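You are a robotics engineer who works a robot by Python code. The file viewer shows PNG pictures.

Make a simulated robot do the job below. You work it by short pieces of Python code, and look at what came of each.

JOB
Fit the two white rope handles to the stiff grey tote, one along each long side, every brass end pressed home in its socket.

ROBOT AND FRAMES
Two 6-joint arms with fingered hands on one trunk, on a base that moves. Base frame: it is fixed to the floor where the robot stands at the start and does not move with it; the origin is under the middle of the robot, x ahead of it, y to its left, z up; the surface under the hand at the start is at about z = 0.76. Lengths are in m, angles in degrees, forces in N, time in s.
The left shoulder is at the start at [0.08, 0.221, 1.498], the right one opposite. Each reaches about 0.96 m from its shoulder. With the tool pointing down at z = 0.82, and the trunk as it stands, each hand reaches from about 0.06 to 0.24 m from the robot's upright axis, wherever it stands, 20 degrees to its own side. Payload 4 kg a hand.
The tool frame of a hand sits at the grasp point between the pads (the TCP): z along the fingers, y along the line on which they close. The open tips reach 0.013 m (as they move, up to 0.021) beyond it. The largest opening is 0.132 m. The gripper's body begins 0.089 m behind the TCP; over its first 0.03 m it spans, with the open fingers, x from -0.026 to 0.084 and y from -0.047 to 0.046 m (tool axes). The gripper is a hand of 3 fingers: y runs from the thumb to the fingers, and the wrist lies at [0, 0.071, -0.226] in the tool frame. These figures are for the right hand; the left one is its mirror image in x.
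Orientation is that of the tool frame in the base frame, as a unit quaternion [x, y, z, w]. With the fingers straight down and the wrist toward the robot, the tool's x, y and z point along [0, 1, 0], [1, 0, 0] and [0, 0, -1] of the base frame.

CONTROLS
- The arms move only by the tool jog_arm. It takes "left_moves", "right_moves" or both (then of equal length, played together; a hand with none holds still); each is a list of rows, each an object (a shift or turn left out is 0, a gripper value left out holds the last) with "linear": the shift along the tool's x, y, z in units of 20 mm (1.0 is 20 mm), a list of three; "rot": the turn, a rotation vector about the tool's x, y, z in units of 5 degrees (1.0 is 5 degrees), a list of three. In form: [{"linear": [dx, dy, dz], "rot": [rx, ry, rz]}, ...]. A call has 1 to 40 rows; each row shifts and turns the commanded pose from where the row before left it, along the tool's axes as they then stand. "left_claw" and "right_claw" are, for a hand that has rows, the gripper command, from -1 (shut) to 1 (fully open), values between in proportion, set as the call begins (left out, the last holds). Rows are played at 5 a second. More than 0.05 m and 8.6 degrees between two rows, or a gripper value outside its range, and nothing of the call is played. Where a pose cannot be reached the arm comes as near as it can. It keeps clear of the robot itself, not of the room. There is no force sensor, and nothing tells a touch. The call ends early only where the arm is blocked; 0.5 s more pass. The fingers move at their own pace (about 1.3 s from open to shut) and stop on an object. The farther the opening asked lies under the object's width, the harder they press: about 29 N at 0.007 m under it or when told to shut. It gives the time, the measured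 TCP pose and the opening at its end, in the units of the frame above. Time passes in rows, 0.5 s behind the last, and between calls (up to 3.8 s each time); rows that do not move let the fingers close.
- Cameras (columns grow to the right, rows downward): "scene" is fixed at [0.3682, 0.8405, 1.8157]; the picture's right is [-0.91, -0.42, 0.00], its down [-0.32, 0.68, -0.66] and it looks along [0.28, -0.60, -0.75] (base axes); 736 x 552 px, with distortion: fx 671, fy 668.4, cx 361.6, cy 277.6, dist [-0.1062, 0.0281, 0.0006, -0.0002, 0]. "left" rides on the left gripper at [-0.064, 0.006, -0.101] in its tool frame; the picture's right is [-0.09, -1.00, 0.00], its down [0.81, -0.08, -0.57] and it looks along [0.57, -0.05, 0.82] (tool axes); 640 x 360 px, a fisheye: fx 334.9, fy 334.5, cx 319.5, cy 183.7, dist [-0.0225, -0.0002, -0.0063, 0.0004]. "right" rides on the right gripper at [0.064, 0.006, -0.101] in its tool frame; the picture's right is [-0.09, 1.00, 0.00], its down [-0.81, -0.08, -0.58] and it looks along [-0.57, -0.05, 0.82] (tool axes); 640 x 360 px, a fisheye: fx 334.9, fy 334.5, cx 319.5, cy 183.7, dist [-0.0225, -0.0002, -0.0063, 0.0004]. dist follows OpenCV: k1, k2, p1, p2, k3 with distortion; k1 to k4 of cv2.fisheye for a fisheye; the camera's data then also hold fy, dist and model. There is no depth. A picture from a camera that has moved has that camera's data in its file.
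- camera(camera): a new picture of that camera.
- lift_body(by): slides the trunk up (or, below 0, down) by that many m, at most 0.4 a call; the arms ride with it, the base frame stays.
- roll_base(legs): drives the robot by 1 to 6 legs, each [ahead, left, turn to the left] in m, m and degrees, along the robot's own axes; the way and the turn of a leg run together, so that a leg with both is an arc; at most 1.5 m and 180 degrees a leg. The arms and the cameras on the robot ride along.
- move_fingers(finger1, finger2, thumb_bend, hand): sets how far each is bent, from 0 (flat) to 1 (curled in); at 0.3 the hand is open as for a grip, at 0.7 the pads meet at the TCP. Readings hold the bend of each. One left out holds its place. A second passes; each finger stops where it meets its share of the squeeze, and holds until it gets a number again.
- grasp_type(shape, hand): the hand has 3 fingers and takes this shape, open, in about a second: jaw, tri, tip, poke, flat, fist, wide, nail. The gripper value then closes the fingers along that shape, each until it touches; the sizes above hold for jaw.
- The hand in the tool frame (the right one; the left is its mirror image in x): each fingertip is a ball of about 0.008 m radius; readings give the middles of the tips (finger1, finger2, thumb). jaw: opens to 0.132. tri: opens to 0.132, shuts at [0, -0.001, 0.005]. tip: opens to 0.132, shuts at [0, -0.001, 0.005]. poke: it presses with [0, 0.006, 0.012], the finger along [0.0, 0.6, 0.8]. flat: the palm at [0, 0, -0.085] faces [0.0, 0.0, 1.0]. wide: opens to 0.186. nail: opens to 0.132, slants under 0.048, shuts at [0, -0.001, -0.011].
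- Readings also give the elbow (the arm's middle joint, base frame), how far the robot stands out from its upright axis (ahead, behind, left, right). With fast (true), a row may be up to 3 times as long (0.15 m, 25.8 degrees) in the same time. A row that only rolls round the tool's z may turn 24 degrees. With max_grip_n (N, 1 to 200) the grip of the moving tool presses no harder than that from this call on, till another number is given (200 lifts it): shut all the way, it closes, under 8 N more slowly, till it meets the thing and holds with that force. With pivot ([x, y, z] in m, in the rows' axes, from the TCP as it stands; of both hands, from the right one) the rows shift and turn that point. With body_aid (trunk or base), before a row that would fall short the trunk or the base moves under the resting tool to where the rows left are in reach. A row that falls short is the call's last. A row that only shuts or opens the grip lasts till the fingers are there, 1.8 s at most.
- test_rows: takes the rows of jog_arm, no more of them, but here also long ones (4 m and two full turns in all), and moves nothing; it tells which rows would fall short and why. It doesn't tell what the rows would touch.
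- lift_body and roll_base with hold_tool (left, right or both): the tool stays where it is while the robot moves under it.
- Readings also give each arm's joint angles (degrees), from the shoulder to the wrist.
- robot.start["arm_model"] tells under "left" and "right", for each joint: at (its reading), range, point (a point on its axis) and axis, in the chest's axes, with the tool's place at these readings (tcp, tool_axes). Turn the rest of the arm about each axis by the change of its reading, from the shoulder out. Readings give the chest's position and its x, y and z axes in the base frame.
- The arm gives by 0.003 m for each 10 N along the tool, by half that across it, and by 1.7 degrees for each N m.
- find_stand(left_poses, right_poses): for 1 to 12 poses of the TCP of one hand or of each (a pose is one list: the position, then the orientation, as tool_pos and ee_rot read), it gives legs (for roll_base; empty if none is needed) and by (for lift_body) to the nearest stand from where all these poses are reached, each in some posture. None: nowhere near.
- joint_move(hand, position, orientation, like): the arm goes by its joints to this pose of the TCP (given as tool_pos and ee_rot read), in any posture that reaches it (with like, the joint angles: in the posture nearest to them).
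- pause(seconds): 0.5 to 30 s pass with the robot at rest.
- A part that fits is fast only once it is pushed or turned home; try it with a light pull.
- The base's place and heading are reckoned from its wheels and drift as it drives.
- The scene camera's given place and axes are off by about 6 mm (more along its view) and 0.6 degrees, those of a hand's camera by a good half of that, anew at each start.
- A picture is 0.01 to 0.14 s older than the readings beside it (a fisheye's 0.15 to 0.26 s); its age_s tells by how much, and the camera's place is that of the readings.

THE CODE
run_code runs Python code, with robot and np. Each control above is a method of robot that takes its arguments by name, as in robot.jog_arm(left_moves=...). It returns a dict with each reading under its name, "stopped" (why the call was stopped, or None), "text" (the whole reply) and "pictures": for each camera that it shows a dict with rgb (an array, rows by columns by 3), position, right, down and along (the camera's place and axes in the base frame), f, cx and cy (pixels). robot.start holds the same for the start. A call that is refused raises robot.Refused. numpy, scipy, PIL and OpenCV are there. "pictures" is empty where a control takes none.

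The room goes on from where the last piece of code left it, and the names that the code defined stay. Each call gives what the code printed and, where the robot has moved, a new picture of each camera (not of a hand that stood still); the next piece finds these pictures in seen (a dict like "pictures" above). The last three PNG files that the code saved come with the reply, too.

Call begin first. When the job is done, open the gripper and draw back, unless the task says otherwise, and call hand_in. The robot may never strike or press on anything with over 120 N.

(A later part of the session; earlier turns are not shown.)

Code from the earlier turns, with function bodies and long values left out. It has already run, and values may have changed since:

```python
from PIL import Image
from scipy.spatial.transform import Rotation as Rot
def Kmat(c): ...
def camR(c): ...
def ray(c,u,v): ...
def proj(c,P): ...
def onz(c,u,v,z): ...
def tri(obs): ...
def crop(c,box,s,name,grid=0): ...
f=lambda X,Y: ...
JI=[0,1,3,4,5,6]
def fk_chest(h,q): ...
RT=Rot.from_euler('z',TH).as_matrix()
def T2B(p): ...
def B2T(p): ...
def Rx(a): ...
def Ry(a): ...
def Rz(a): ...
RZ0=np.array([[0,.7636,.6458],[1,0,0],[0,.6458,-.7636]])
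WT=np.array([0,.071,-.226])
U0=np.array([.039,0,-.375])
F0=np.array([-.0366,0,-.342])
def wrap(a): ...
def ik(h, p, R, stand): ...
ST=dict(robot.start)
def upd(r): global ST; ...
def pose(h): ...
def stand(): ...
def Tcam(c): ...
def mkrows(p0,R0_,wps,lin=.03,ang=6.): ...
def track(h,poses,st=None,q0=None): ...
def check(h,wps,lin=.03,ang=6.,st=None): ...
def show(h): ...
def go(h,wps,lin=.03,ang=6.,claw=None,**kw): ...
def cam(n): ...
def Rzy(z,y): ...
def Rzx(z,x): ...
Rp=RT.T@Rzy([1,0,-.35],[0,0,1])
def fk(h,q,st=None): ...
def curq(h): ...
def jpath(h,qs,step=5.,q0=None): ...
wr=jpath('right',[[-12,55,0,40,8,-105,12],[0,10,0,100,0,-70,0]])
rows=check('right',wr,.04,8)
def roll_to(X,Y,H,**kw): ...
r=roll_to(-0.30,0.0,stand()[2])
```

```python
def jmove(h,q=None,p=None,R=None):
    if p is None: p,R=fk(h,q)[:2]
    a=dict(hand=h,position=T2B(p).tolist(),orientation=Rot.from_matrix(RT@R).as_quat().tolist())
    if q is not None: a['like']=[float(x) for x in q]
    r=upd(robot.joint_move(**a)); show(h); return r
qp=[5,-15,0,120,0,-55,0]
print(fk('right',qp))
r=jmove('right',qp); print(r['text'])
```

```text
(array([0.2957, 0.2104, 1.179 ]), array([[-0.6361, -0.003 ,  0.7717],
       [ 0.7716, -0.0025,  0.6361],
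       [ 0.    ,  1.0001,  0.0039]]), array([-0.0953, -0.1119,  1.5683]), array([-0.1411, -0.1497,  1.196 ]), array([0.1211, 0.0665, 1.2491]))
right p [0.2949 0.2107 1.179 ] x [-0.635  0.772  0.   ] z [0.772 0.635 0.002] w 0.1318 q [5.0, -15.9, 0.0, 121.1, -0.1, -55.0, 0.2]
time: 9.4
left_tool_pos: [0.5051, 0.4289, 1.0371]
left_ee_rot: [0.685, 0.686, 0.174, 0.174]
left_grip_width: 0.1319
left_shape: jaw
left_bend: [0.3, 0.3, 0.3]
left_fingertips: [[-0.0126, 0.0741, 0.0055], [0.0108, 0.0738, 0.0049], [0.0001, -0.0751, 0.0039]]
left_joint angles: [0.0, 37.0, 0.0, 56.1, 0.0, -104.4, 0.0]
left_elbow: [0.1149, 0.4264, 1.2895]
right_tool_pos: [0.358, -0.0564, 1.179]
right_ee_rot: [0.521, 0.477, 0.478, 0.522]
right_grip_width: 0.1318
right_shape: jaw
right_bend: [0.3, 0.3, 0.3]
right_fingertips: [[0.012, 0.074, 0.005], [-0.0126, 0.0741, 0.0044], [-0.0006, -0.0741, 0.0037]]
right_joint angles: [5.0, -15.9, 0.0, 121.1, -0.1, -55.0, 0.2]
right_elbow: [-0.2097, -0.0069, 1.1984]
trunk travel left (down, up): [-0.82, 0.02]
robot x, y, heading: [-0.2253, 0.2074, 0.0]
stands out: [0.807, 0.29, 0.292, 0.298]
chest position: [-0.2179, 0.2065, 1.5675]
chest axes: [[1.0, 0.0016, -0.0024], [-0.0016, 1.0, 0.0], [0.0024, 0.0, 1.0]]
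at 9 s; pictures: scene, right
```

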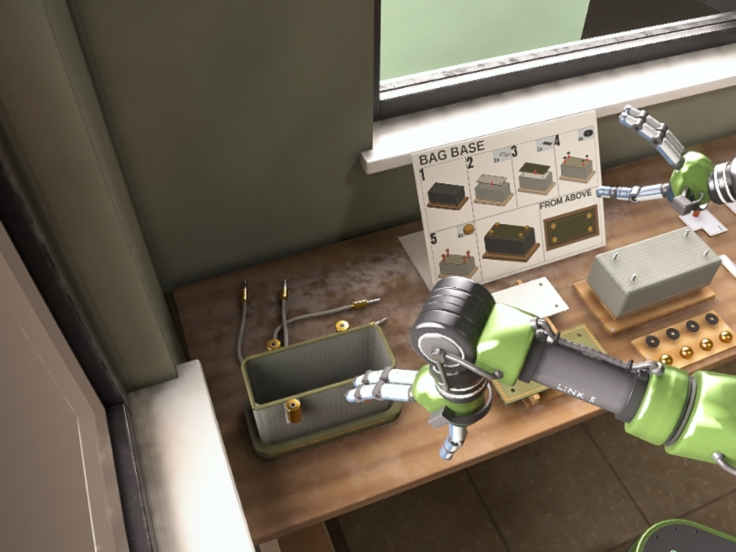

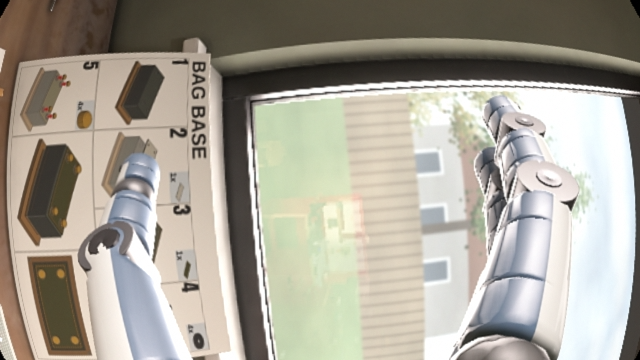

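```python
def dirv(a): return np.array([np.cos(np.radians(a)),np.sin(np.radians(a)),0])
def Rg(a,tilt=0): return Rzx([0,0,-1],dirv(a))@Rx(tilt)   # left-hand grasp, pin along azimuth a
def Ri(a): return Rzx(dirv(a),[0,0,-1])                     # left-hand insertion, approach azimuth a
KP=dict(A1=([.565,.778,.77],Rg(-15)),A2=([.543,.70,.77],Rg(-18)),B1=([.467,.57,.77],Rg(-93)),B2=([.412,.575,.77],Rg(-90)),
 FL135=([.333,.77,.93],Ri(135)),FL160=([.333,.77,.93],Ri(160)),FR135=([.33,.65,.93],Ri(140)),FR160=([.33,.65,.93],Ri(165)),
 NL=([.209,.772,.93],Ri(35)),NR=([.207,.652,.93],Ri(35)),NR10=([.207,.652,.93],Ri(10)))
def rep(st,keys=None,h='left'):
    print(st)
    for k,(p,R) in KP.items():
        if keys and k not in keys: continue
        s=ik(h,np.array(p),R,st); print('  ',k,[(np.round(x[0][JI]).astype(int).tolist(),round(x[1])) for x in s if x[1]>-15],'E',np.round(s[0][3],2) if s else None)
rep((-.08,.40,0,1.25));rep((-.08,.30,15,1.2));rep((-.10,.42,0,1.33))
rep((-.35,.35,0,1.3),['NL','NR','NR10','B1','B2'])
```

```text
(-0.08, 0.4, 0, 1.25)
   A1 [([9, 29, 76, -36, -87, -118], 28), ([9, 29, 76, 144, 87, 62], 20)] E [0.21 0.66 0.94]
   A2 [([1, 24, 85, -38, -92, -116], 23), ([1, 24, 85, 142, 92, 64], 22)] E [0.19 0.62 0.92]
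   B1 [([-7, 6, 110, -2, -76, -177], -5), ([-7, 6, 110, 178, 76, 3], -14)] E [0.07 0.61 0.88]
   B2 [([-8, -2, 119, -5, -77, -173], -1), ([-8, -2, 119, 175, 77, 7], -11)] E [0.02 0.62 0.87]
   FL135 [([-8, 10, 93, -93, -102, 167], 5), ([-8, 10, 93, 87, 102, -13], 13)] E [0.1  0.61 0.89]
   FL160 [([1, 22, 76, -95, -119, 171], -4), ([1, 22, 76, 85, 119, -9], -4)] E [0.18 0.62 0.92]
   FR135 [([-20, 17, 84, -96, -120, 168], -5), ([-20, 17, 84, 84, 120, -12], -5)] E [0.14 0.57 0.9 ]
   FR160 [] E [0.19 0.59 0.93]
   NL [([101, -49, 138, 90, -106, -2], 6), ([101, -49, 138, -90, 106, 178], -6), ([-79, -78, 138, -98, -76, -149], -12), ([-79, -78, 138, 82, 76, 31], -12)] E [0.05 0.37 0.98]
   NR [([66, -72, 139, 98, -73, -24], -6), ([66, -72, 139, -82, 73, 156], -6)] E [-0.14  0.31  1.1 ]
   NR10 [([-67, -76, 138, -122, -44, -139], -10), ([-67, -76, 138, 58, 44, 41], -10)] E [-0.14  0.95  1.12]
(-0.08, 0.3, 15, 1.2)
   A1 [([1, 44, 58, -34, -80, -122], 35), ([1, 44, 58, 146, 80, 58], 18)] E [0.22 0.61 0.96]
   A2 [([-5, 36, 72, -35, -88, -123], 27), ([-5, 36, 72, 145, 88, 57], 19)] E [0.19 0.58 0.92]
   B1 [([-10, 17, 104, 5, -81, 173], -1), ([-10, 17, 104, -175, 81, -7], -11)] E [0.08 0.55 0.85]
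   B2 [([-9, 9, 114, 4, -84, 175], -3), ([-9, 9, 114, -176, 84, -5], -12)] E [0.04 0.54 0.84]
   FL135 [([-12, 20, 87, -91, -92, 162], 10), ([-12, 20, 87, 89, 92, -18], 23)] E [0.11 0.54 0.86]
   FL160 [([-6, 35, 64, -93, -110, 171], 1), ([-6, 35, 64, 87, 110, -9], 5)] E [0.18 0.57 0.91]
   FR135 [([-24, 24, 82, -95, -108, 163], 7), ([-24, 24, 82, 85, 108, -17], 7)] E [0.12 0.5  0.87]
   FR160 [([-16, 35, 64, -96, -125, 169], -10), ([-16, 35, 64, 84, 125, -11], -10)] E [0.19 0.53 0.92]
   NL [([60, -32, 139, 87, -81, 18], 8), ([60, -32, 139, -93, 81, -162], 8)] E [-0.1   0.37  0.86]
   NR [([33, -54, 147, 88, -54, 4], 0), ([33, -54, 147, -92, 54, -176], -4)] E [-0.25  0.32  0.95]
   NR10 [([63, -36, 141, 95, -107, 17], 6), ([63, -36, 141, -85, 107, -163], 6)] E [-0.1   0.35  0.87]
(-0.1, 0.42, 0, 1.33)
   A1 [([7, 32, 59, -38, -76, -107], 39), ([7, 32, 59, 142, 76, 73], 22)] E [0.21 0.67 1.03]
   A2 [([-1, 26, 68, -39, -82, -106], 33), ([-1, 26, 68, 141, 82, 74], 23)] E [0.18 0.64 1.01]
   B1 [([-9, 6, 96, -4, -62, -173], -1), ([-9, 6, 96, 176, 62, 7], -12)] E [0.06 0.63 0.96]
   B2 [([-10, -2, 105, -7, -64, -169], 3), ([-10, -2, 105, 173, 64, 11], -9)] E [0.01 0.64 0.95]
   FL135 [([-10, 14, 74, -90, -105, -178], -6), ([-10, 14, 74, 90, 105, 2], 10)] E [0.11 0.62 0.98]
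   FL160 [([-2, 28, 54, -85, -121, -170], -6), ([-2, 28, 54, 95, 121, 10], -6)] E [0.19 0.63 1.02]
   FR135 [([-22, 22, 63, -87, -121, -174], -6), ([-22, 22, 63, 93, 121, 6], -6)] E [0.14 0.57 1.  ]
   FR160 [] E [0.21 0.59 1.04]
   NL [([86, -49, 124, 90, -91, -15], 17), ([86, -49, 124, -90, 91, 165], 7), ([-94, -67, 124, -91, -89, -147], -1), ([-94, -67, 124, 89, 89, 33], -1)] E [-0.04  0.38  1.06]
   NR [([-88, -49, 124, -92, -83, -164], 8), ([-88, -49, 124, 88, 83, 16], 17), ([92, -67, 124, 86, -96, -33], -1), ([92, -67, 124, -94, 96, 147], -1)] E [-0.03  0.9   1.06]
   NR10 [([99, -52, 124, 76, -127, -22], -12), ([99, -52, 124, -104, 127, 158], -12), ([-81, -64, 124, -112, -57, -143], 2), ([-81, -64, 124, 68, 57, 37], 2)] E [0.02 0.37 1.07]
(-0.35, 0.35, 0, 1.3)
   B1 [] E None
   B2 [([0, 40, 49, 0, -49, 179], -7)] E [-0.    0.57  1.04]
   NL [([27, -15, 111, 80, -33, 12], 36), ([27, -15, 111, -100, 33, -168], 4)] E [-0.32  0.54  0.93]
   NR [([2, -20, 115, 54, -9, 36], 32), ([2, -20, 115, -126, 9, -144], 28)] E [-0.36  0.57  0.93]
   NR10 [([25, -18, 114, 86, -55, 7], 33), ([25, -18, 114, -94, 55, -173], -1)] E [-0.34  0.54  0.93]
at 9 s; pictures: none, as the robot has not moved
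```

```python
BOX=dict(table=([.07,-1.5,.72],[.66,.9,.76]),wall=([.655,-2,0],[1,2,3]),side=([-2,.915,0],[1,2,3]),ssill=([-2,.885,.81],[.375,1,.865]),bsill=([.59,-2,.97],[.7,.51,1.03]),
 tote=([.215,.59,.76],[.322,.835,.91]),plates=([.1,.19,.76],[.42,.42,.81]),bag=([.2,-.14,.76],[.38,.15,.87]))
def dist_room(P):
    P=np.atleast_2d(P); out={}
    for k,(a,b) in BOX.items():
        out[k]=np.linalg.norm(np.maximum(np.maximum(np.array(a)-P,P-np.array(b)),0),axis=1)
    n=np.array([-.24,0,.175]);n/=np.linalg.norm(n)
    d1=np.maximum(np.maximum((P-[.43,0,.76])@n,P[:,2]-1.0),0); d2=np.maximum(np.maximum(P[:,1]-.42,-.03-P[:,1]),0)
    out['sign']=np.hypot(d1,d2)
    return out
def spheres(h,p,R,S,E,W):
    sg=1 if h=='left' else -1
    P=[];r=[];nm=[]
    for t in (0,.33,.66): P.append(S+(E-S)*t);r.append(.07);nm.append('upper')
    P.append(E);r.append(.078);nm.append('elbow')
    for t in (.2,.4,.6,.8): P.append(E+(W-E)*t);r.append(.052);nm.append('fore')
    P.append(W);r.append(.062);nm.append('wrist')
    for c,rr,n in (([0,.035,-.18],.045,'flange'),([0,.003,-.13],.048,'palm'),([-.064*sg,.006,-.105],.024,'cam')):
        P.append(p+R@np.array(c));r.append(rr);nm.append(n)
    return np.array(P),np.array(r),nm
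def clear(h,p,R,S,E,W):
    P,r,nm=spheres(h,p,R,S,E,W); best=(9,'')
    for k,d in dist_room(P).items():
        i=np.argmin(d-r)
        if d[i]-r[i]<best[0]: best=(round(float(d[i]-r[i]),3),nm[i]+'-'+k)
    return best
def rep(st,keys=None,h='left'):
    print(np.round(st,3))
    for k,(p,R) in KP.items():
        if keys and k not in keys: continue
        s=ik(h,np.array(p),R,st); print('  ',k,[(np.round(x[0][JI]).astype(int).tolist(),round(x[1])) for x in s if x[1]>-5],clear(h,np.array(p),R,*s[0][2:5]) if s else None)
def check(h,wps,lin=.03,ang=6.,st=None,start=None,q0=None):
    rows,poses=mkrows(*(start or pose(h)),wps,lin,ang); t=track(h,poses,st,q0)
    ok=[(x,P) for x,P in zip(t,poses) if x is not None]
    print(h,len(rows),'rows; unreach',len(t)-len(ok),'min margin',round(min(x[1] for x,P in ok),1),'max jump',round(max(x[5] for x,P in ok),1),'end q',np.round(t[-1][0]) if t[-1] else None,'clear',min(clear(h,*P,*x[2:5]) for x,P in ok))
    return rows
KP['FR120']=([.33,.65,.93],Ri(120))
rep((-.08,.15,25,1.3));rep((-.06,.25,15,1.3));rep((-.15,.2,20,1.28));rep((-.25,.15,20,1.28),['NL','NR','NR10','B2'])
```

```text
[-0.08  0.15 25.    1.3 ]
   A1 [] None
   A2 [] None
   B1 [([-4, 24, 75, 17, -63, 153], 19), ([-4, 24, 75, -163, 63, -27], 1)] (0.04, 'fore-tote')
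   B2 [([-2, 16, 88, 16, -67, 155], 17), ([-2, 16, 88, -164, 67, -25], 0)] (0.025, 'flange-tote')
   FL135 [([-7, 33, 50, -92, -77, -173], -1), ([-7, 33, 50, 88, 77, 7], 35)] (0.032, 'fore-tote')
   FL160 [] None
   FR135 [([-18, 31, 54, -90, -93, -175], -3), ([-18, 31, 54, 90, 93, 5], 22)] (0.022, 'wrist-sign')
   FR160 [] None
   NL [([50, -8, 106, 89, -80, 7], 35), ([50, -8, 106, -91, 80, -173], -1)] (0.068, 'palm-tote')
   NR [([42, -26, 119, 89, -73, 4], 28), ([42, -26, 119, -91, 73, -176], -4)] (0.07, 'palm-tote')
   NR10 [([51, -11, 108, 92, -106, 7], 9), ([51, -11, 108, -88, 106, -173], -1)] (0.09, 'palm-tote')
   FR120 [([-21, 16, 77, 91, 76, -3], 39)] (0.043, 'palm-tote')
[-0.06  0.25 15.    1.3 ]
   A1 [([6, 45, 40, -36, -64, -116], 25), ([6, 45, 40, 144, 64, 64], 20)] (0.043, 'palm-wall')
   A2 [([0, 33, 61, -35, -73, -119], 42), ([0, 33, 61, 145, 73, 61], 19)] (0.033, 'elbow-tote')
   B1 [([-3, 11, 95, 10, -67, 165], 7)] (0.025, 'fore-tote')
   B2 [([-2, 3, 105, 9, -68, 166], 6)] (0.023, 'fore-tote')
   FL135 [([-6, 17, 75, 90, 86, -2], 29)] (0.007, 'fore-tote')
   FL160 [([-1, 35, 47, -88, -105, -172], 0), ([-1, 35, 47, 92, 105, 8], 10)] (0.02, 'fore-tote')
   FR135 [([-19, 19, 73, 90, 104, -2], 11)] (0.022, 'wrist-sign')
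   FR160 [] (0.011, 'wrist-bsill')
   NL [([69, -25, 119, 90, -89, 4], 26), ([69, -25, 119, -90, 89, -176], -4)] (0.068, 'palm-tote')
   NR [([62, -45, 128, 91, -83, -7], 19), ([62, -45, 128, -89, 83, 173], -1)] (0.07, 'palm-tote')
   NR10 [([71, -28, 121, 91, -117, 3], -2)] (0.09, 'palm-tote')
   FR120 [([-24, 7, 89, -90, -88, 174], -2), ([-24, 7, 89, 90, 88, -6], 27)] (0.043, 'palm-tote')
[-0.15  0.2  20.    1.28]
   A1 [] None
   A2 [] None
   B1 [([-6, 30, 70, 13, -61, 160], 12), ([-6, 30, 70, -167, 61, -20], -3)] (0.037, 'fore-tote')
   B2 [([-4, 21, 84, 11, -66, 163], 9), ([-4, 21, 84, -169, 66, -17], -5)] (0.025, 'flange-tote')
   FL135 [([-8, 41, 39, -91, -83, -170], 2), ([-8, 41, 39, 89, 83, 10], 24)] (0.029, 'fore-tote')
   FL160 [] None
   FR135 [([-18, 42, 38, -89, -98, -170], 2), ([-18, 42, 38, 91, 98, 10], 17)] (0.022, 'wrist-sign')
   FR160 [] None
   NL [([43, -13, 113, 86, -69, 11], 34), ([43, -13, 113, -94, 69, -169], 3)] (0.068, 'palm-tote')
   NR [([28, -29, 124, 86, -53, 7], 23), ([28, -29, 124, -94, 53, -173], -1)] (0.07, 'palm-tote')
   NR10 [([44, -16, 116, 91, -94, 10], 21), ([44, -16, 116, -89, 94, -170], 2)] (0.09, 'palm-tote')
   FR120 [([-22, 24, 68, 90, 81, -2], 34)] (0.043, 'palm-tote')
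[-0.25  0.15 20.    1.28]
   B2 [([-2, 42, 49, 14, -53, 157], 15), ([-2, 42, 49, -166, 53, -23], -2)] (0.025, 'flange-tote')
   NL [([33, 2, 98, 84, -59, 12], 49), ([33, 2, 98, -96, 59, -168], 4)] (0.068, 'palm-tote')
   NR [([20, -12, 112, 80, -46, 14], 35), ([20, -12, 112, -100, 46, -166], 6)] (0.07, 'palm-tote')
   NR10 [([33, -1, 102, 89, -84, 10], 31), ([33, -1, 102, -91, 84, -170], 2)] (0.09, 'palm-tote')
at 9 s; pictures: none, as the robot has not moved
```

```python
wl=jpath('left',[[-5,5,0,105,0,-85,0],[-5,5,0,105,15,-65,150]],step=6)
print(np.array([w[0] for w in wl])[::3])
rows=check('left',wl,.045,8)
print(robot.test_rows(left_moves=rows[:40])['text'])
print(fk('left',[-5,5,0,105,15,-65,150],(-.12,.15,22,1.568))[0],fk('right',qp,(-.12,.15,22,1.32))[0])
```

```text
[[ 0.0636  0.6548  1.0368]
 [ 0.0671  0.632   1.0503]
 [ 0.0577  0.599   1.0855]
 [ 0.0406  0.579   1.1229]
 [ 0.0273  0.5956  1.1257]
 [ 0.0112  0.6053  1.1229]
 [-0.0048  0.6069  1.1149]
 [-0.0179  0.6002  1.1033]
 [-0.0256  0.5858  1.0899]
 [-0.0263  0.5649  1.0775]
 [-0.0192  0.5395  1.0685]
 [-0.0046  0.5119  1.0655]]
left 34 rows; unreach 0 min margin 13.8 max jump 6.0 end q [ -5.   5.   0. 105.  15. -65. 150.] clear (0.238, 'cam-tote')
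every row is in reach
left fingertips at the last pose, as now bent (base frame): [[0.299, 0.417, 1.055], [0.287, 0.397, 1.052], [0.418, 0.329, 1.072]]
[0.3582 0.5168 1.066 ] [0.5204 0.1233 0.9307]
at 9 s; pictures: scene
```

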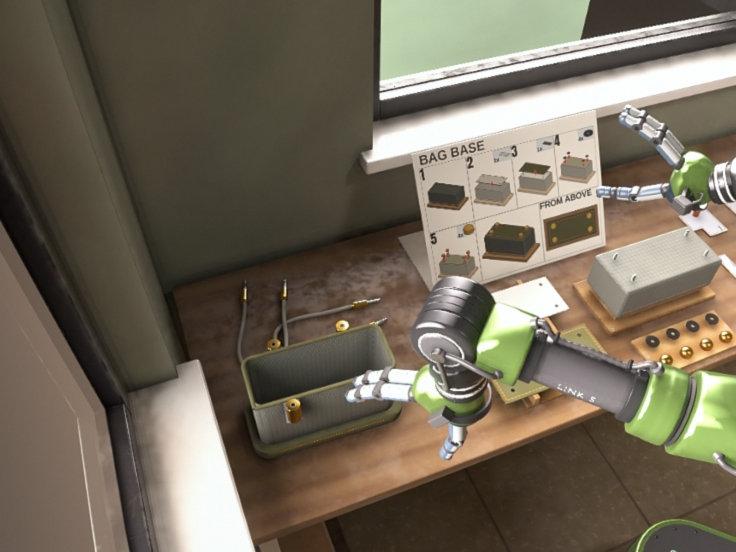

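```python
qp=[25,-10,0,138,0,-60,0]
wr=jpath('right',[qp],step=4); check('right',wr,.045,8)
go('right',wr,.045,8)
go('left',wl,.045,8)
r=upd(robot.grasp_type(shape='nail',hand='left')); print(r['left_grip_width'],r['left_fingertips'],r['left_bend'])
Z={'linear':[0,0,0],'rot':[0,0,0]}
def claw(h,v,n=1,**kw):
    r=upd(robot.jog_arm(**{h+'_moves':[Z]*n,h+'_claw':v},**kw)); print(v,'w',r[h+'_grip_width'],r[h+'_fingertips'],r[h+'_bend']); return r
for v in (-.3,-.55,-.7,-.82,-1): claw('left',v)
claw('left',-.65);
```

```text
right 7 rows; unreach 0 min margin 9.0 max jump 3.4 end q [ 25. -10.   0. 138.   0. -60.   0.] clear (0.277, 'palm-bag')
err mm [1.1 0.3 0.2] deg 0.22
right p [0.3794 0.0561 1.3766] x [-0.335  0.942 -0.003] z [0.894 0.319 0.314] w 0.1318 q [25.5, -10.6, 0.0, 139.1, 0.4, -60.1, -0.5]
err mm [-2.5 -0.6  2.1] deg 0.16
left p [-0.0071  0.5112  1.0676] x [ 0.234 -0.962 -0.138] z [ 0.077  0.16  -0.984] w 0.1319 q [-5.1, 4.2, 0.0, 106.6, 14.7, -65.9, 150.2]
0.1319 [[-0.0126, 0.0741, 0.0055], [0.0108, 0.0738, 0.0049], [0.0001, -0.0751, 0.0039]] [0.3, 0.3, 0.3]
-0.3 w 0.0454 [[-0.0118, 0.0302, -0.0099], [0.0125, 0.0308, -0.0105], [0.0001, -0.0322, -0.0124]] [0.59, 0.59, 0.48]
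-0.55 w 0.0287 [[-0.0119, 0.0225, -0.0111], [0.0121, 0.023, -0.0115], [-0.0001, -0.0226, -0.0127]] [0.67, 0.67, 0.48]
-0.7 w 0.0186 [[-0.0121, 0.017, -0.0108], [0.0126, 0.0168, -0.0117], [0.0003, -0.0182, -0.0122]] [0.7, 0.7, 0.49]
-0.82 w 0.0125 [[-0.0125, 0.0147, -0.011], [0.0125, 0.0135, -0.0112], [-0.0007, -0.0145, -0.0122]] [0.72, 0.72, 0.53]
-1 w 0.0 [[-0.0116, 0.0016, -0.0132], [0.0115, 0.0008, -0.0125], [-0.0005, -0.0012, -0.0158]] [0.78, 0.78, 0.63]
-0.65 w 0.022 [[-0.0123, 0.0192, -0.0108], [0.0124, 0.0185, -0.0111], [0.0, -0.0197, -0.0116]] [0.69, 0.69, 0.48]
at 28 s; pictures: scene, right, left
```

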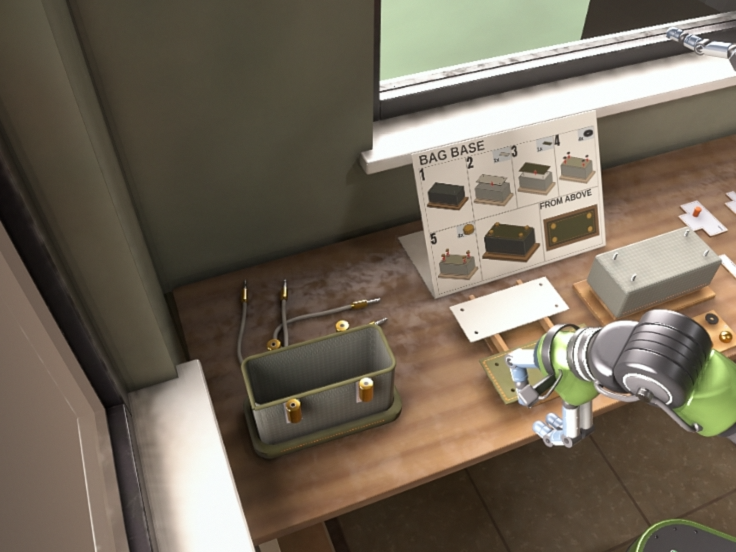

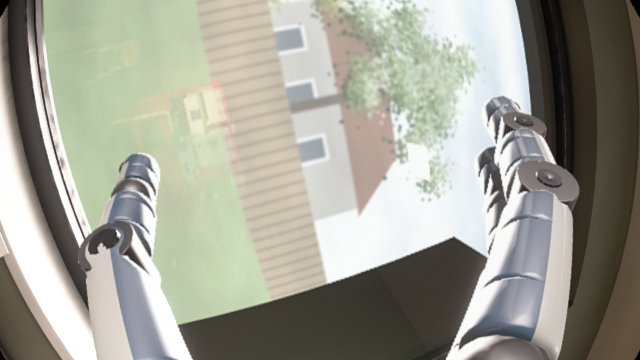

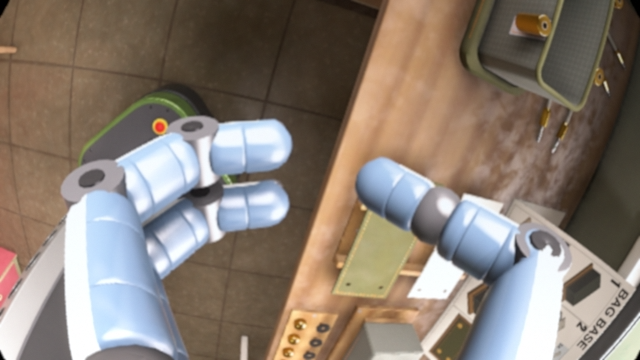

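```python
ims=[cam('left')['rgb']]
for sh in ('jaw','tip','tri'):
    upd(robot.grasp_type(shape=sh,hand='left')); print(sh); claw('left',-.6); claw('left',-.82); upd(robot.pause(seconds=.5)); ims.append(cam('left')['rgb'])
Image.fromarray(np.vstack([np.hstack(ims[:2]),np.hstack(ims[2:])])).save('a.png')
```

```text
jaw
-0.6 w 0.0233 [[-0.012, 0.0177, 0.005], [0.0113, 0.0178, 0.0049], [-0.0002, -0.0178, 0.0027]] [0.64, 0.64, 0.64]
-0.82 w 0.0105 [[-0.0117, 0.013, 0.0049], [0.0121, 0.0137, 0.0052], [0.0007, -0.0146, 0.0041]] [0.67, 0.67, 0.66]
tip
-0.6 w 0.0242 [[-0.0127, 0.0186, 0.0043], [0.0118, 0.0179, 0.0046], [0.0002, -0.018, 0.0037]] [0.64, 0.64, 0.63]
-0.82 w 0.0102 [[-0.0116, 0.0126, 0.0049], [0.013, 0.0125, 0.005], [-0.0001, -0.0113, 0.0028]] [0.68, 0.68, 0.67]
tri
-0.6 w 0.025 [[-0.0126, 0.0198, 0.005], [0.0117, 0.0199, 0.0052], [-0.0005, -0.0208, 0.0044]] [0.63, 0.63, 0.63]
-0.82 w 0.0106 [[-0.0122, 0.0111, 0.0039], [0.012, 0.0113, 0.0047], [0.0002, -0.0114, 0.0024]] [0.68, 0.68, 0.67]
at 43 s; pictures: scene, left, a.png
```

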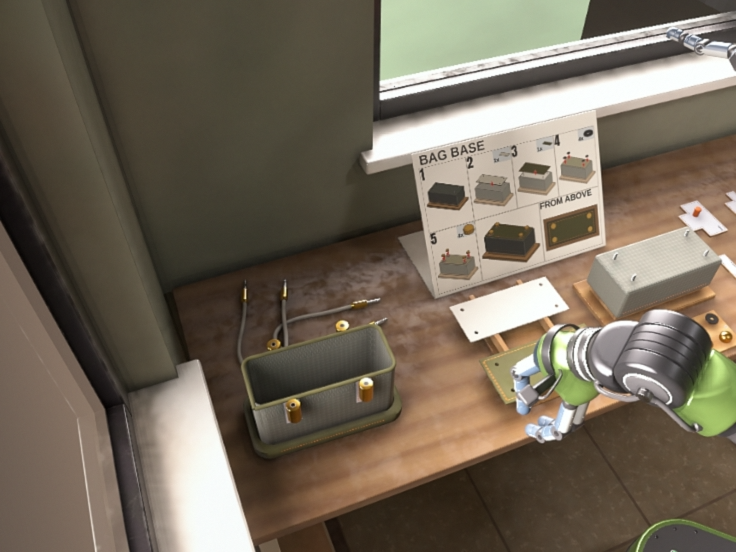

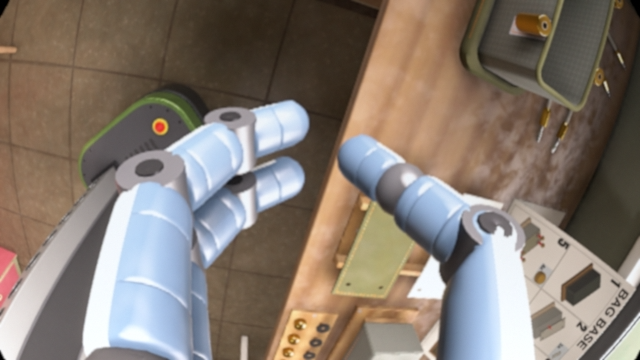

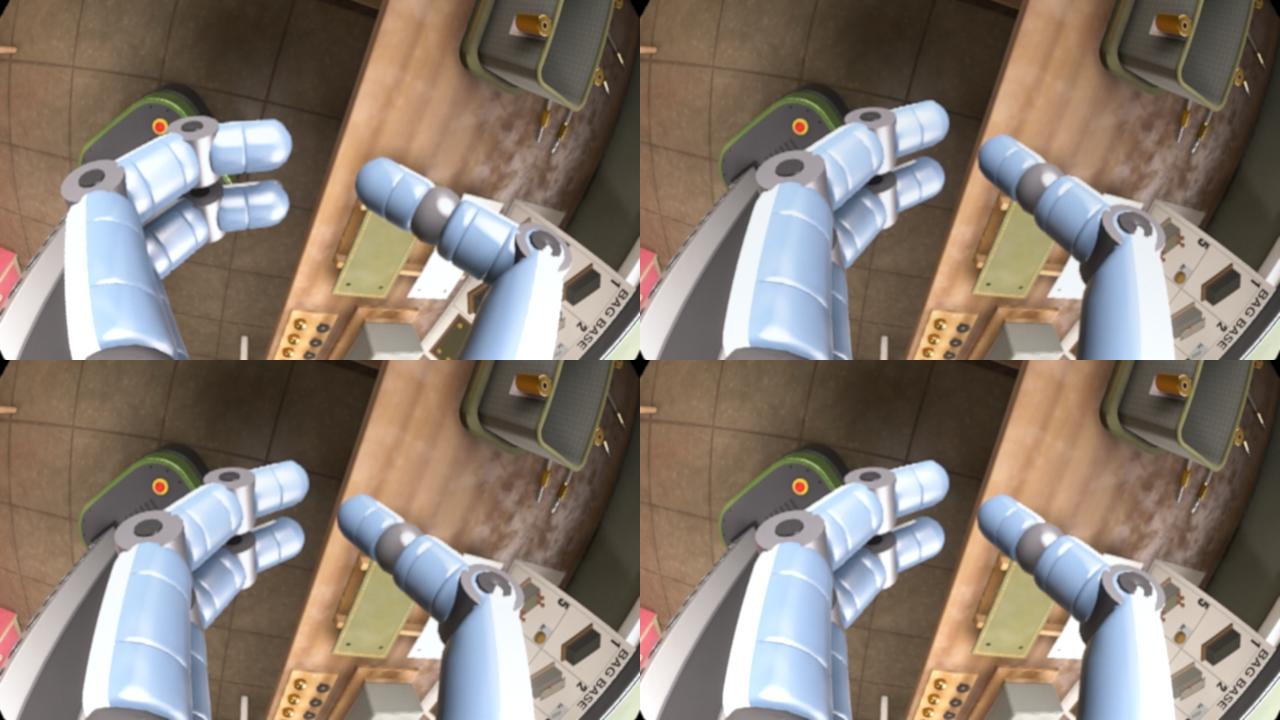

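```python
upd(robot.grasp_type(shape='jaw',hand='left'))
roll_to(-.12,.15,22)
r=upd(robot.lift_body(by=-.23,hold_tool='left')); print(r['text']); show('left'); show('right'); print(stand())
```

```text
[-0.122  0.156 21.8    1.568]
time: 51.6
left_tool_pos: [0.6176, 0.1182, 1.0681]
left_ee_rot: [-0.307, 0.948, -0.032, 0.083]
left_grip_width: 0.1314
left_shape: jaw
left_bend: [0.3, 0.3, 0.3]
left_fingertips: [[-0.0123, 0.0731, 0.0047], [0.0124, 0.0737, 0.005], [-0.0003, -0.075, 0.0041]]
left_joint angles: [-5.1, 23.9, 0.0, 124.6, 13.7, -102.6, 159.3]
left_elbow: [0.3477, 0.2811, 1.0096]
right_tool_pos: [0.3465, -0.4119, 1.1489]
right_ee_rot: [0.547, 0.211, 0.29, 0.757]
right_grip_width: 0.1318
right_shape: jaw
right_bend: [0.3, 0.3, 0.3]
right_fingertips: [[0.012, 0.074, 0.005], [-0.0126, 0.0741, 0.0044], [-0.0006, -0.0741, 0.0037]]
right_joint angles: [25.1, -10.6, 0.0, 138.9, -0.1, -59.9, -0.1]
right_elbow: [-0.0073, -0.0162, 0.9645]
trunk travel left (down, up): [-0.59, 0.25]
robot x, y, heading: [0.0223, 0.1965, -22.7]
stands out: [0.656, 0.29, 0.298, 0.456]
chest position: [0.0257, 0.1922, 1.3375]
chest axes: [[0.9223, -0.3864, -0.0021], [0.3864, 0.9223, 0.0003], [0.0018, -0.0011, 1.0]]
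left p [0.3577 0.5172 1.0681] x [-0.158 -0.978 -0.138] z [ 0.133  0.117 -0.984] w 0.1314 q [-5.1, 23.9, 0.0, 124.6, 13.7, -102.6, 159.3]
right p [ 0.5358 -0.0509  1.1489] x [ 0.061  0.998 -0.002] z [ 0.948 -0.057  0.313] w 0.1318 q [25.1, -10.6, 0.0, 138.9, -0.1, -59.9, -0.1]
(np.float64(-0.12182318541878244), np.float64(0.15578398985268335), np.float64(21.8), 1.3375)
at 52 s; pictures: scene, right, left
```

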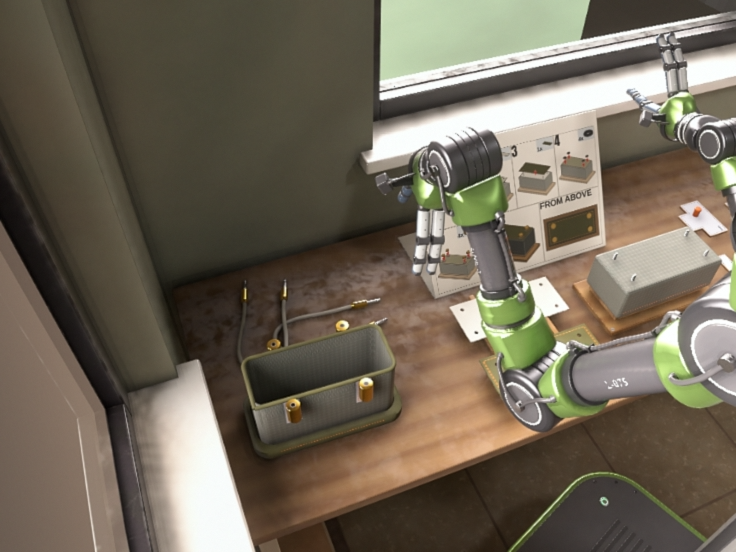

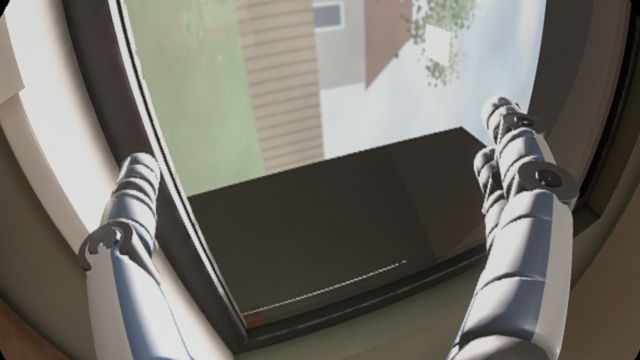

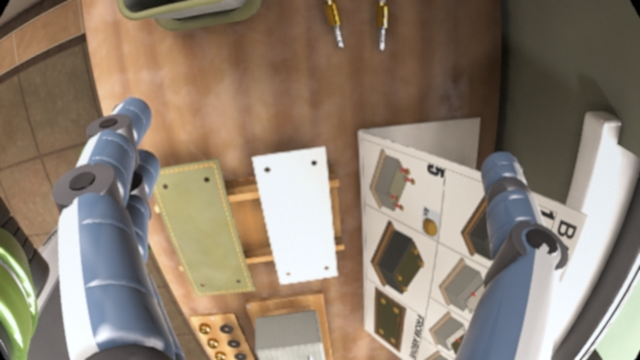

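```python
def Rv(t,a=-90): return Rg(a)@Ry(-t)
w=[(np.array([.42,.60,1.02]),Rv(20)),(np.array([.44,.68,.96]),Rv(35))]
print(Rv(35)[:,2]); check('left',w)
```

```text
[-0.      0.5736 -0.8192]
left 8 rows; unreach 0 min margin 14.3 max jump 6.0 end q [ -4.  27.   0.  91. -14. -68. 148.] clear (0.133, 'elbow-plates')
at 52 s; pictures: none, as the robot has not moved
```

```python
def safe(h,wps,lin=.03,ang=6.,mm=2,mc=.005,mj=25):
    rows,poses=mkrows(*pose(h),wps,lin,ang); t=track(h,poses)
    if any(x is None for x in t): print('UNREACHABLE'); return False
    m=min(x[1] for x in t); j=max(x[5] for x in t); c=min(clear(h,*P,*x[2:5]) for x,P in zip(t,poses))
    ok=m>mm and j<mj and c[0]>mc
    print('ok' if ok else 'NOT OK','rows',len(rows),'margin',round(m,1),'jump',round(j,1),c,'end q',np.round(t[-1][0])); return ok
def mv(h,wps,lin=.03,ang=6.,mm=2,mc=.005,mj=25,**kw):
    if safe(h,wps,lin,ang,mm,mc,mj): return go(h,wps,lin,ang,**kw)
    raise RuntimeError('not moved')
mv('left',w); upd(robot.pause(seconds=.5)); V1=cam('left'); crop(V1,(80,0,560,360),3,'a.png',20)
```

```text
ok rows 8 margin 14.3 jump 6.0 (0.133, 'elbow-plates') end q [ -4.  27.   0.  91. -14. -68. 148.]
err mm [ 0.5  0.4 -0.6] deg 0.17
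left p [0.4405 0.6804 0.9594] x [ 0.002 -0.819 -0.574] z [ 0.003  0.574 -0.819] w 0.1314 q [-3.7, 26.1, 0.0, 91.7, -13.7, -68.1, 148.2]
at 55 s; pictures: scene, left, a.png
```

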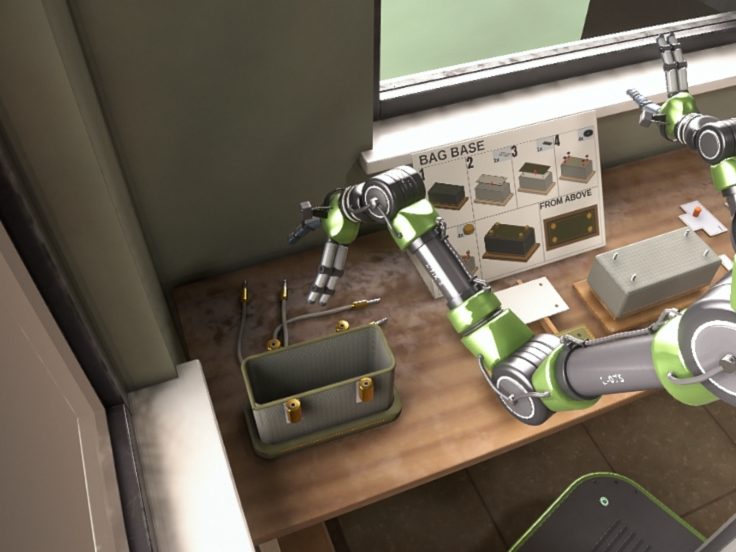

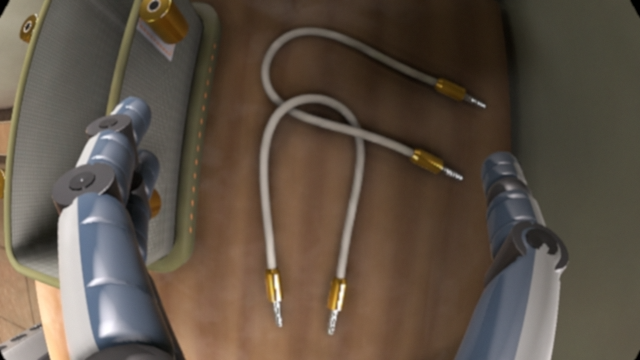

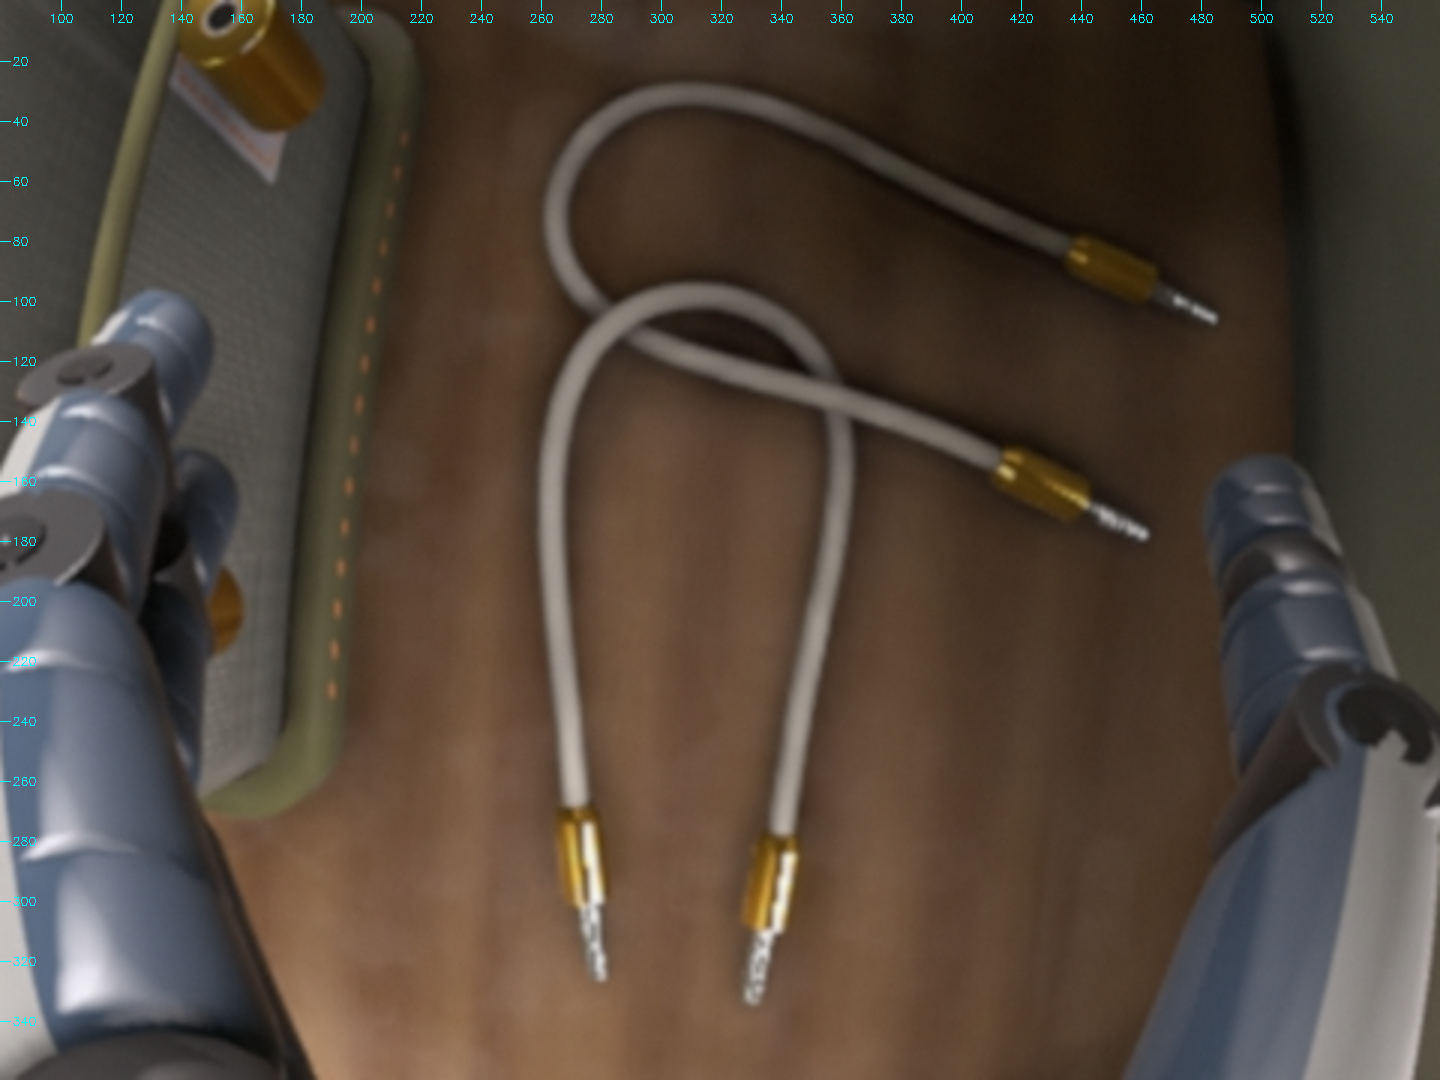

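```python
def px(box,s): return lambda X,Y:(box[0]+(X+.5)/s-.5,box[1]+(Y+.5)/s-.5)
f=px((80,0),3)
E1=dict(B2=[(574,808),(585,903),(598,980)],B1=[(777,836),(763,929),(752,1003)],A2=[(1000,463),(1085,503),(1148,535)],A1=[(1072,250),(1153,288),(1216,320)])
for k,v in E1.items():
    P=[onz(V1,*f(*p),.767) for p in v]; print(k,P,np.linalg.norm(P[1]-P[0]),np.linalg.norm(P[2]-P[1]))
rb=[(574,808),(560,640),(552,480),(570,380),(620,315),(700,292),(780,318),(830,380),(843,450),(825,590),(777,836)]
P=np.array([onz(V1,*f(*p),.765) for p in rb]); print('B len',np.linalg.norm(np.diff(P,axis=0),axis=1).sum(),P)
ra=[(1000,463),(840,398),(640,335),(580,290),(555,210),(590,130),(690,93),(830,125),(1072,250)]
P=np.array([onz(V1,*f(*p),.765) for p in ra]); print('A len',np.linalg.norm(np.diff(P,axis=0),axis=1).sum(),P)
claw('left',-.2)
mv('left',[(np.array([.425,.61,.93]),Rv(10)),(np.array([.425,.60,.83]),Rv(0))]); upd(robot.pause(seconds=.5)); V2=cam('left'); crop(V2,(170,0,470,240),4.5,'a.png',20)
```

```text
B2 [array([0.4128, 0.5903, 0.767 ]), array([0.4178, 0.558 , 0.767 ]), array([0.4233, 0.5302, 0.767 ])] 0.03263814558383157 0.028354091496223296
B1 [array([0.478 , 0.5853, 0.767 ]), array([0.4763, 0.5526, 0.767 ]), array([0.4751, 0.5247, 0.767 ])] 0.03279997387864126 0.02793163886927993
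A2 [array([0.5414, 0.7106, 0.767 ]), array([0.5728, 0.7003, 0.767 ]), array([0.5979, 0.6917, 0.767 ])] 0.03304948755563147 0.026478937621731338
A1 [array([0.5655, 0.7873, 0.767 ]), array([0.5974, 0.7788, 0.767 ]), array([0.6241, 0.7714, 0.767 ])] 0.03309843395867837 0.027720408730394427
B len 0.3901411692121386 [[0.4126 0.5897 0.765 ]
 [0.4051 0.6435 0.765 ]
 [0.3988 0.6932 0.765 ]
 [0.4017 0.7252 0.765 ]
 [0.4155 0.7474 0.765 ]
 [0.4402 0.757  0.765 ]
 [0.4664 0.7508 0.765 ]
 [0.4837 0.7321 0.765 ]
 [0.4894 0.71   0.765 ]
 [0.4869 0.6654 0.765 ]
 [0.4783 0.5848 0.765 ]]
A len 0.38583184368356294 [[0.5421 0.7108 0.765 ]
 [0.4873 0.7266 0.765 ]
 [0.4225 0.7413 0.765 ]
 [0.402  0.7548 0.765 ]
 [0.3909 0.7817 0.765 ]
 [0.3991 0.8114 0.765 ]
 [0.4311 0.8281 0.765 ]
 [0.479  0.8212 0.765 ]
 [0.5663 0.7881 0.765 ]]
-0.2 w 0.0519 [[-0.0124, 0.0336, 0.006], [0.0118, 0.0345, 0.0046], [-0.0006, -0.0346, 0.0036]] [0.54, 0.54, 0.54]
ok rows 9 margin 15.1 jump 4.0 (0.064, 'palm-tote') end q [  2.  24.   0.  80.  16. -67. 155.]
err mm [0.7 0.7 0. ] deg 0.17
left p [0.4257 0.6007 0.83  ] x [ 0.001 -1.    -0.003] z [-0.001  0.003 -1.   ] w 0.0522 q [2.1, 23.3, 0.0, 81.0, 16.3, -67.5, 154.9]
at 60 s; pictures: scene, left, a.png
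```

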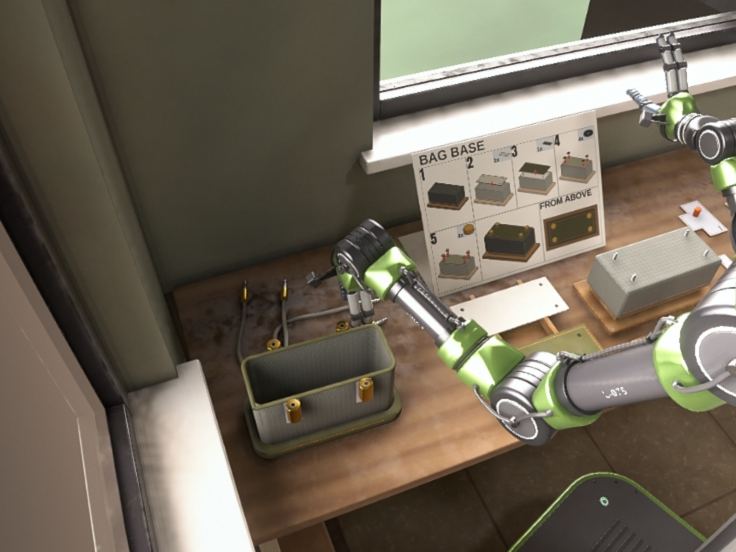

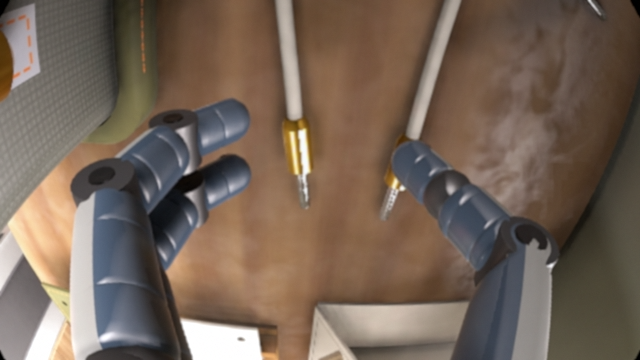

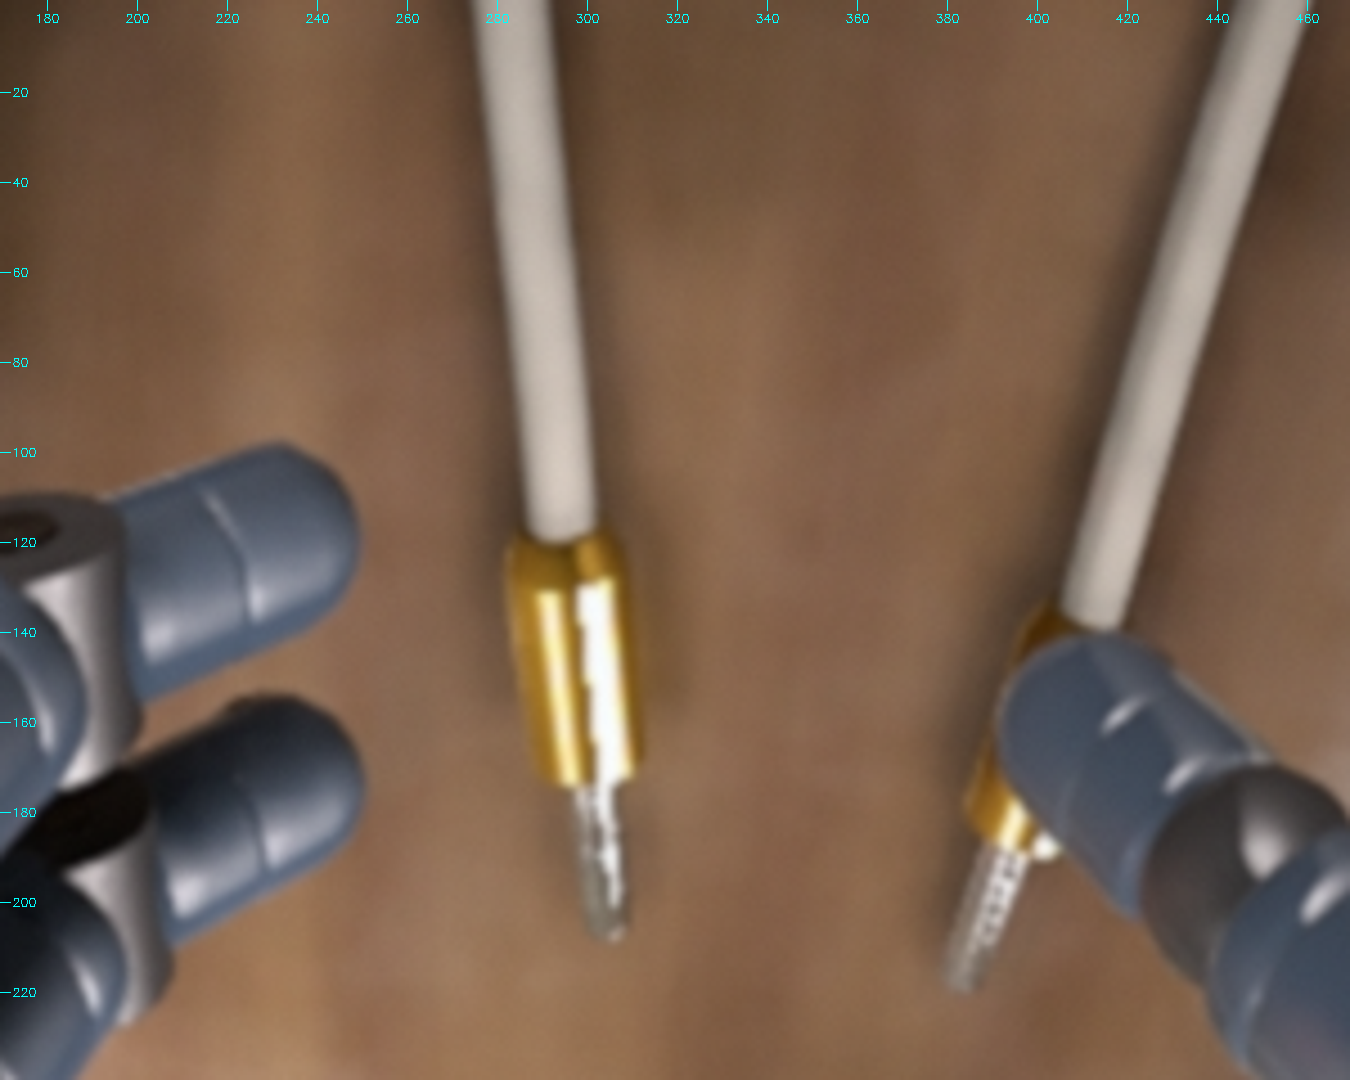

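```python
f1=px((80,0),3);f2=px((170,0),4.5)
for a,b in zip([(574,806),(585,901),(598,978)],[(563,535),(594,765),(608,930)]):
    print(tri([(V1,*f1(*a)),(V2,*f2(*b))]),onz(V2,*f2(*b),.7675))
print(tri([(V1,*f1(752,1001)),(V2,*f2(963,982))]))
p,R=pose('left')
for t in ST['left_fingertips']: 
    u=proj(V2,p+R@np.array(t)); print(t,(u-[170,0]+.5)*4.5-.5)
print(R.T@(V2['position']-p))
```

```text
(array([0.4136, 0.5918, 0.7699]), [array([ 0.6, -0.1]), array([-1.2,  0.2])]) [0.4142 0.5909 0.7675]
(array([0.419 , 0.5601, 0.7699]), [array([ 1. , -0.1]), array([-1.7,  0.3])]) [0.42   0.5588 0.7675]
(array([0.4234, 0.5309, 0.7667]), [array([ 0.2, -0. ]), array([-0.3,  0.1])]) [0.4236 0.5316 0.7675]
(array([0.4754, 0.5259, 0.7674]), [array([ 0.4, -0.2]), array([-0.7,  0.3])])
[-0.0124, 0.0336, 0.006] [256.8633 554.4069]
[0.0118, 0.0345, 0.0046] [257.8261 810.7416]
[-0.0006, -0.0346, 0.0036] [1068.3286  759.2199]
[-0.0642  0.0047 -0.1015]
at 60 s; pictures: none, as the robot has not moved
```

```python
B2c=np.array([.4165,.5755,.768]); aB=-80.6
claw('left',-.5)
RgB=Rg(aB); pg=B2c-dirv(aB)*.001
mv('left',[(np.array([pg[0],pg[1],.81]),RgB),(np.array([pg[0],pg[1],.779]),RgB)],lin=.012); upd(robot.pause(seconds=.5)); V3=cam('left'); show('left'); print(ST['left_fingertips']); crop(V3,(170,40,470,280),4.5,'a.png',20)
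```

```text
-0.5 w 0.0329 [[-0.0121, 0.0249, 0.0054], [0.0116, 0.0244, 0.0051], [-0.0001, -0.0237, 0.0039]] [0.6, 0.6, 0.6]
ok rows 6 margin 3.8 jump 4.5 (0.035, 'flange-tote') end q [ -2.  20.   0.  77.   8. -58. 167.]
err mm [-1.   0.2 -1.5] deg 0.29
left p [0.4154 0.5767 0.7775] x [ 0.165 -0.986 -0.   ] z [-0.004 -0.001 -1.   ] w 0.0328 q [-1.3, 19.1, 0.0, 78.7, 8.3, -58.7, 167.2]
left p [0.4152 0.5767 0.7774] x [ 0.164 -0.987 -0.   ] z [-0.004 -0.001 -1.   ] w 0.0328 q [-1.3, 19.0, 0.0, 78.7, 8.3, -58.7, 167.2]
[[-0.0121, 0.0249, 0.0054], [0.0116, 0.0249, 0.0048], [0.0003, -0.0257, 0.0036]]
at 63 s; pictures: scene, left, a.png
```

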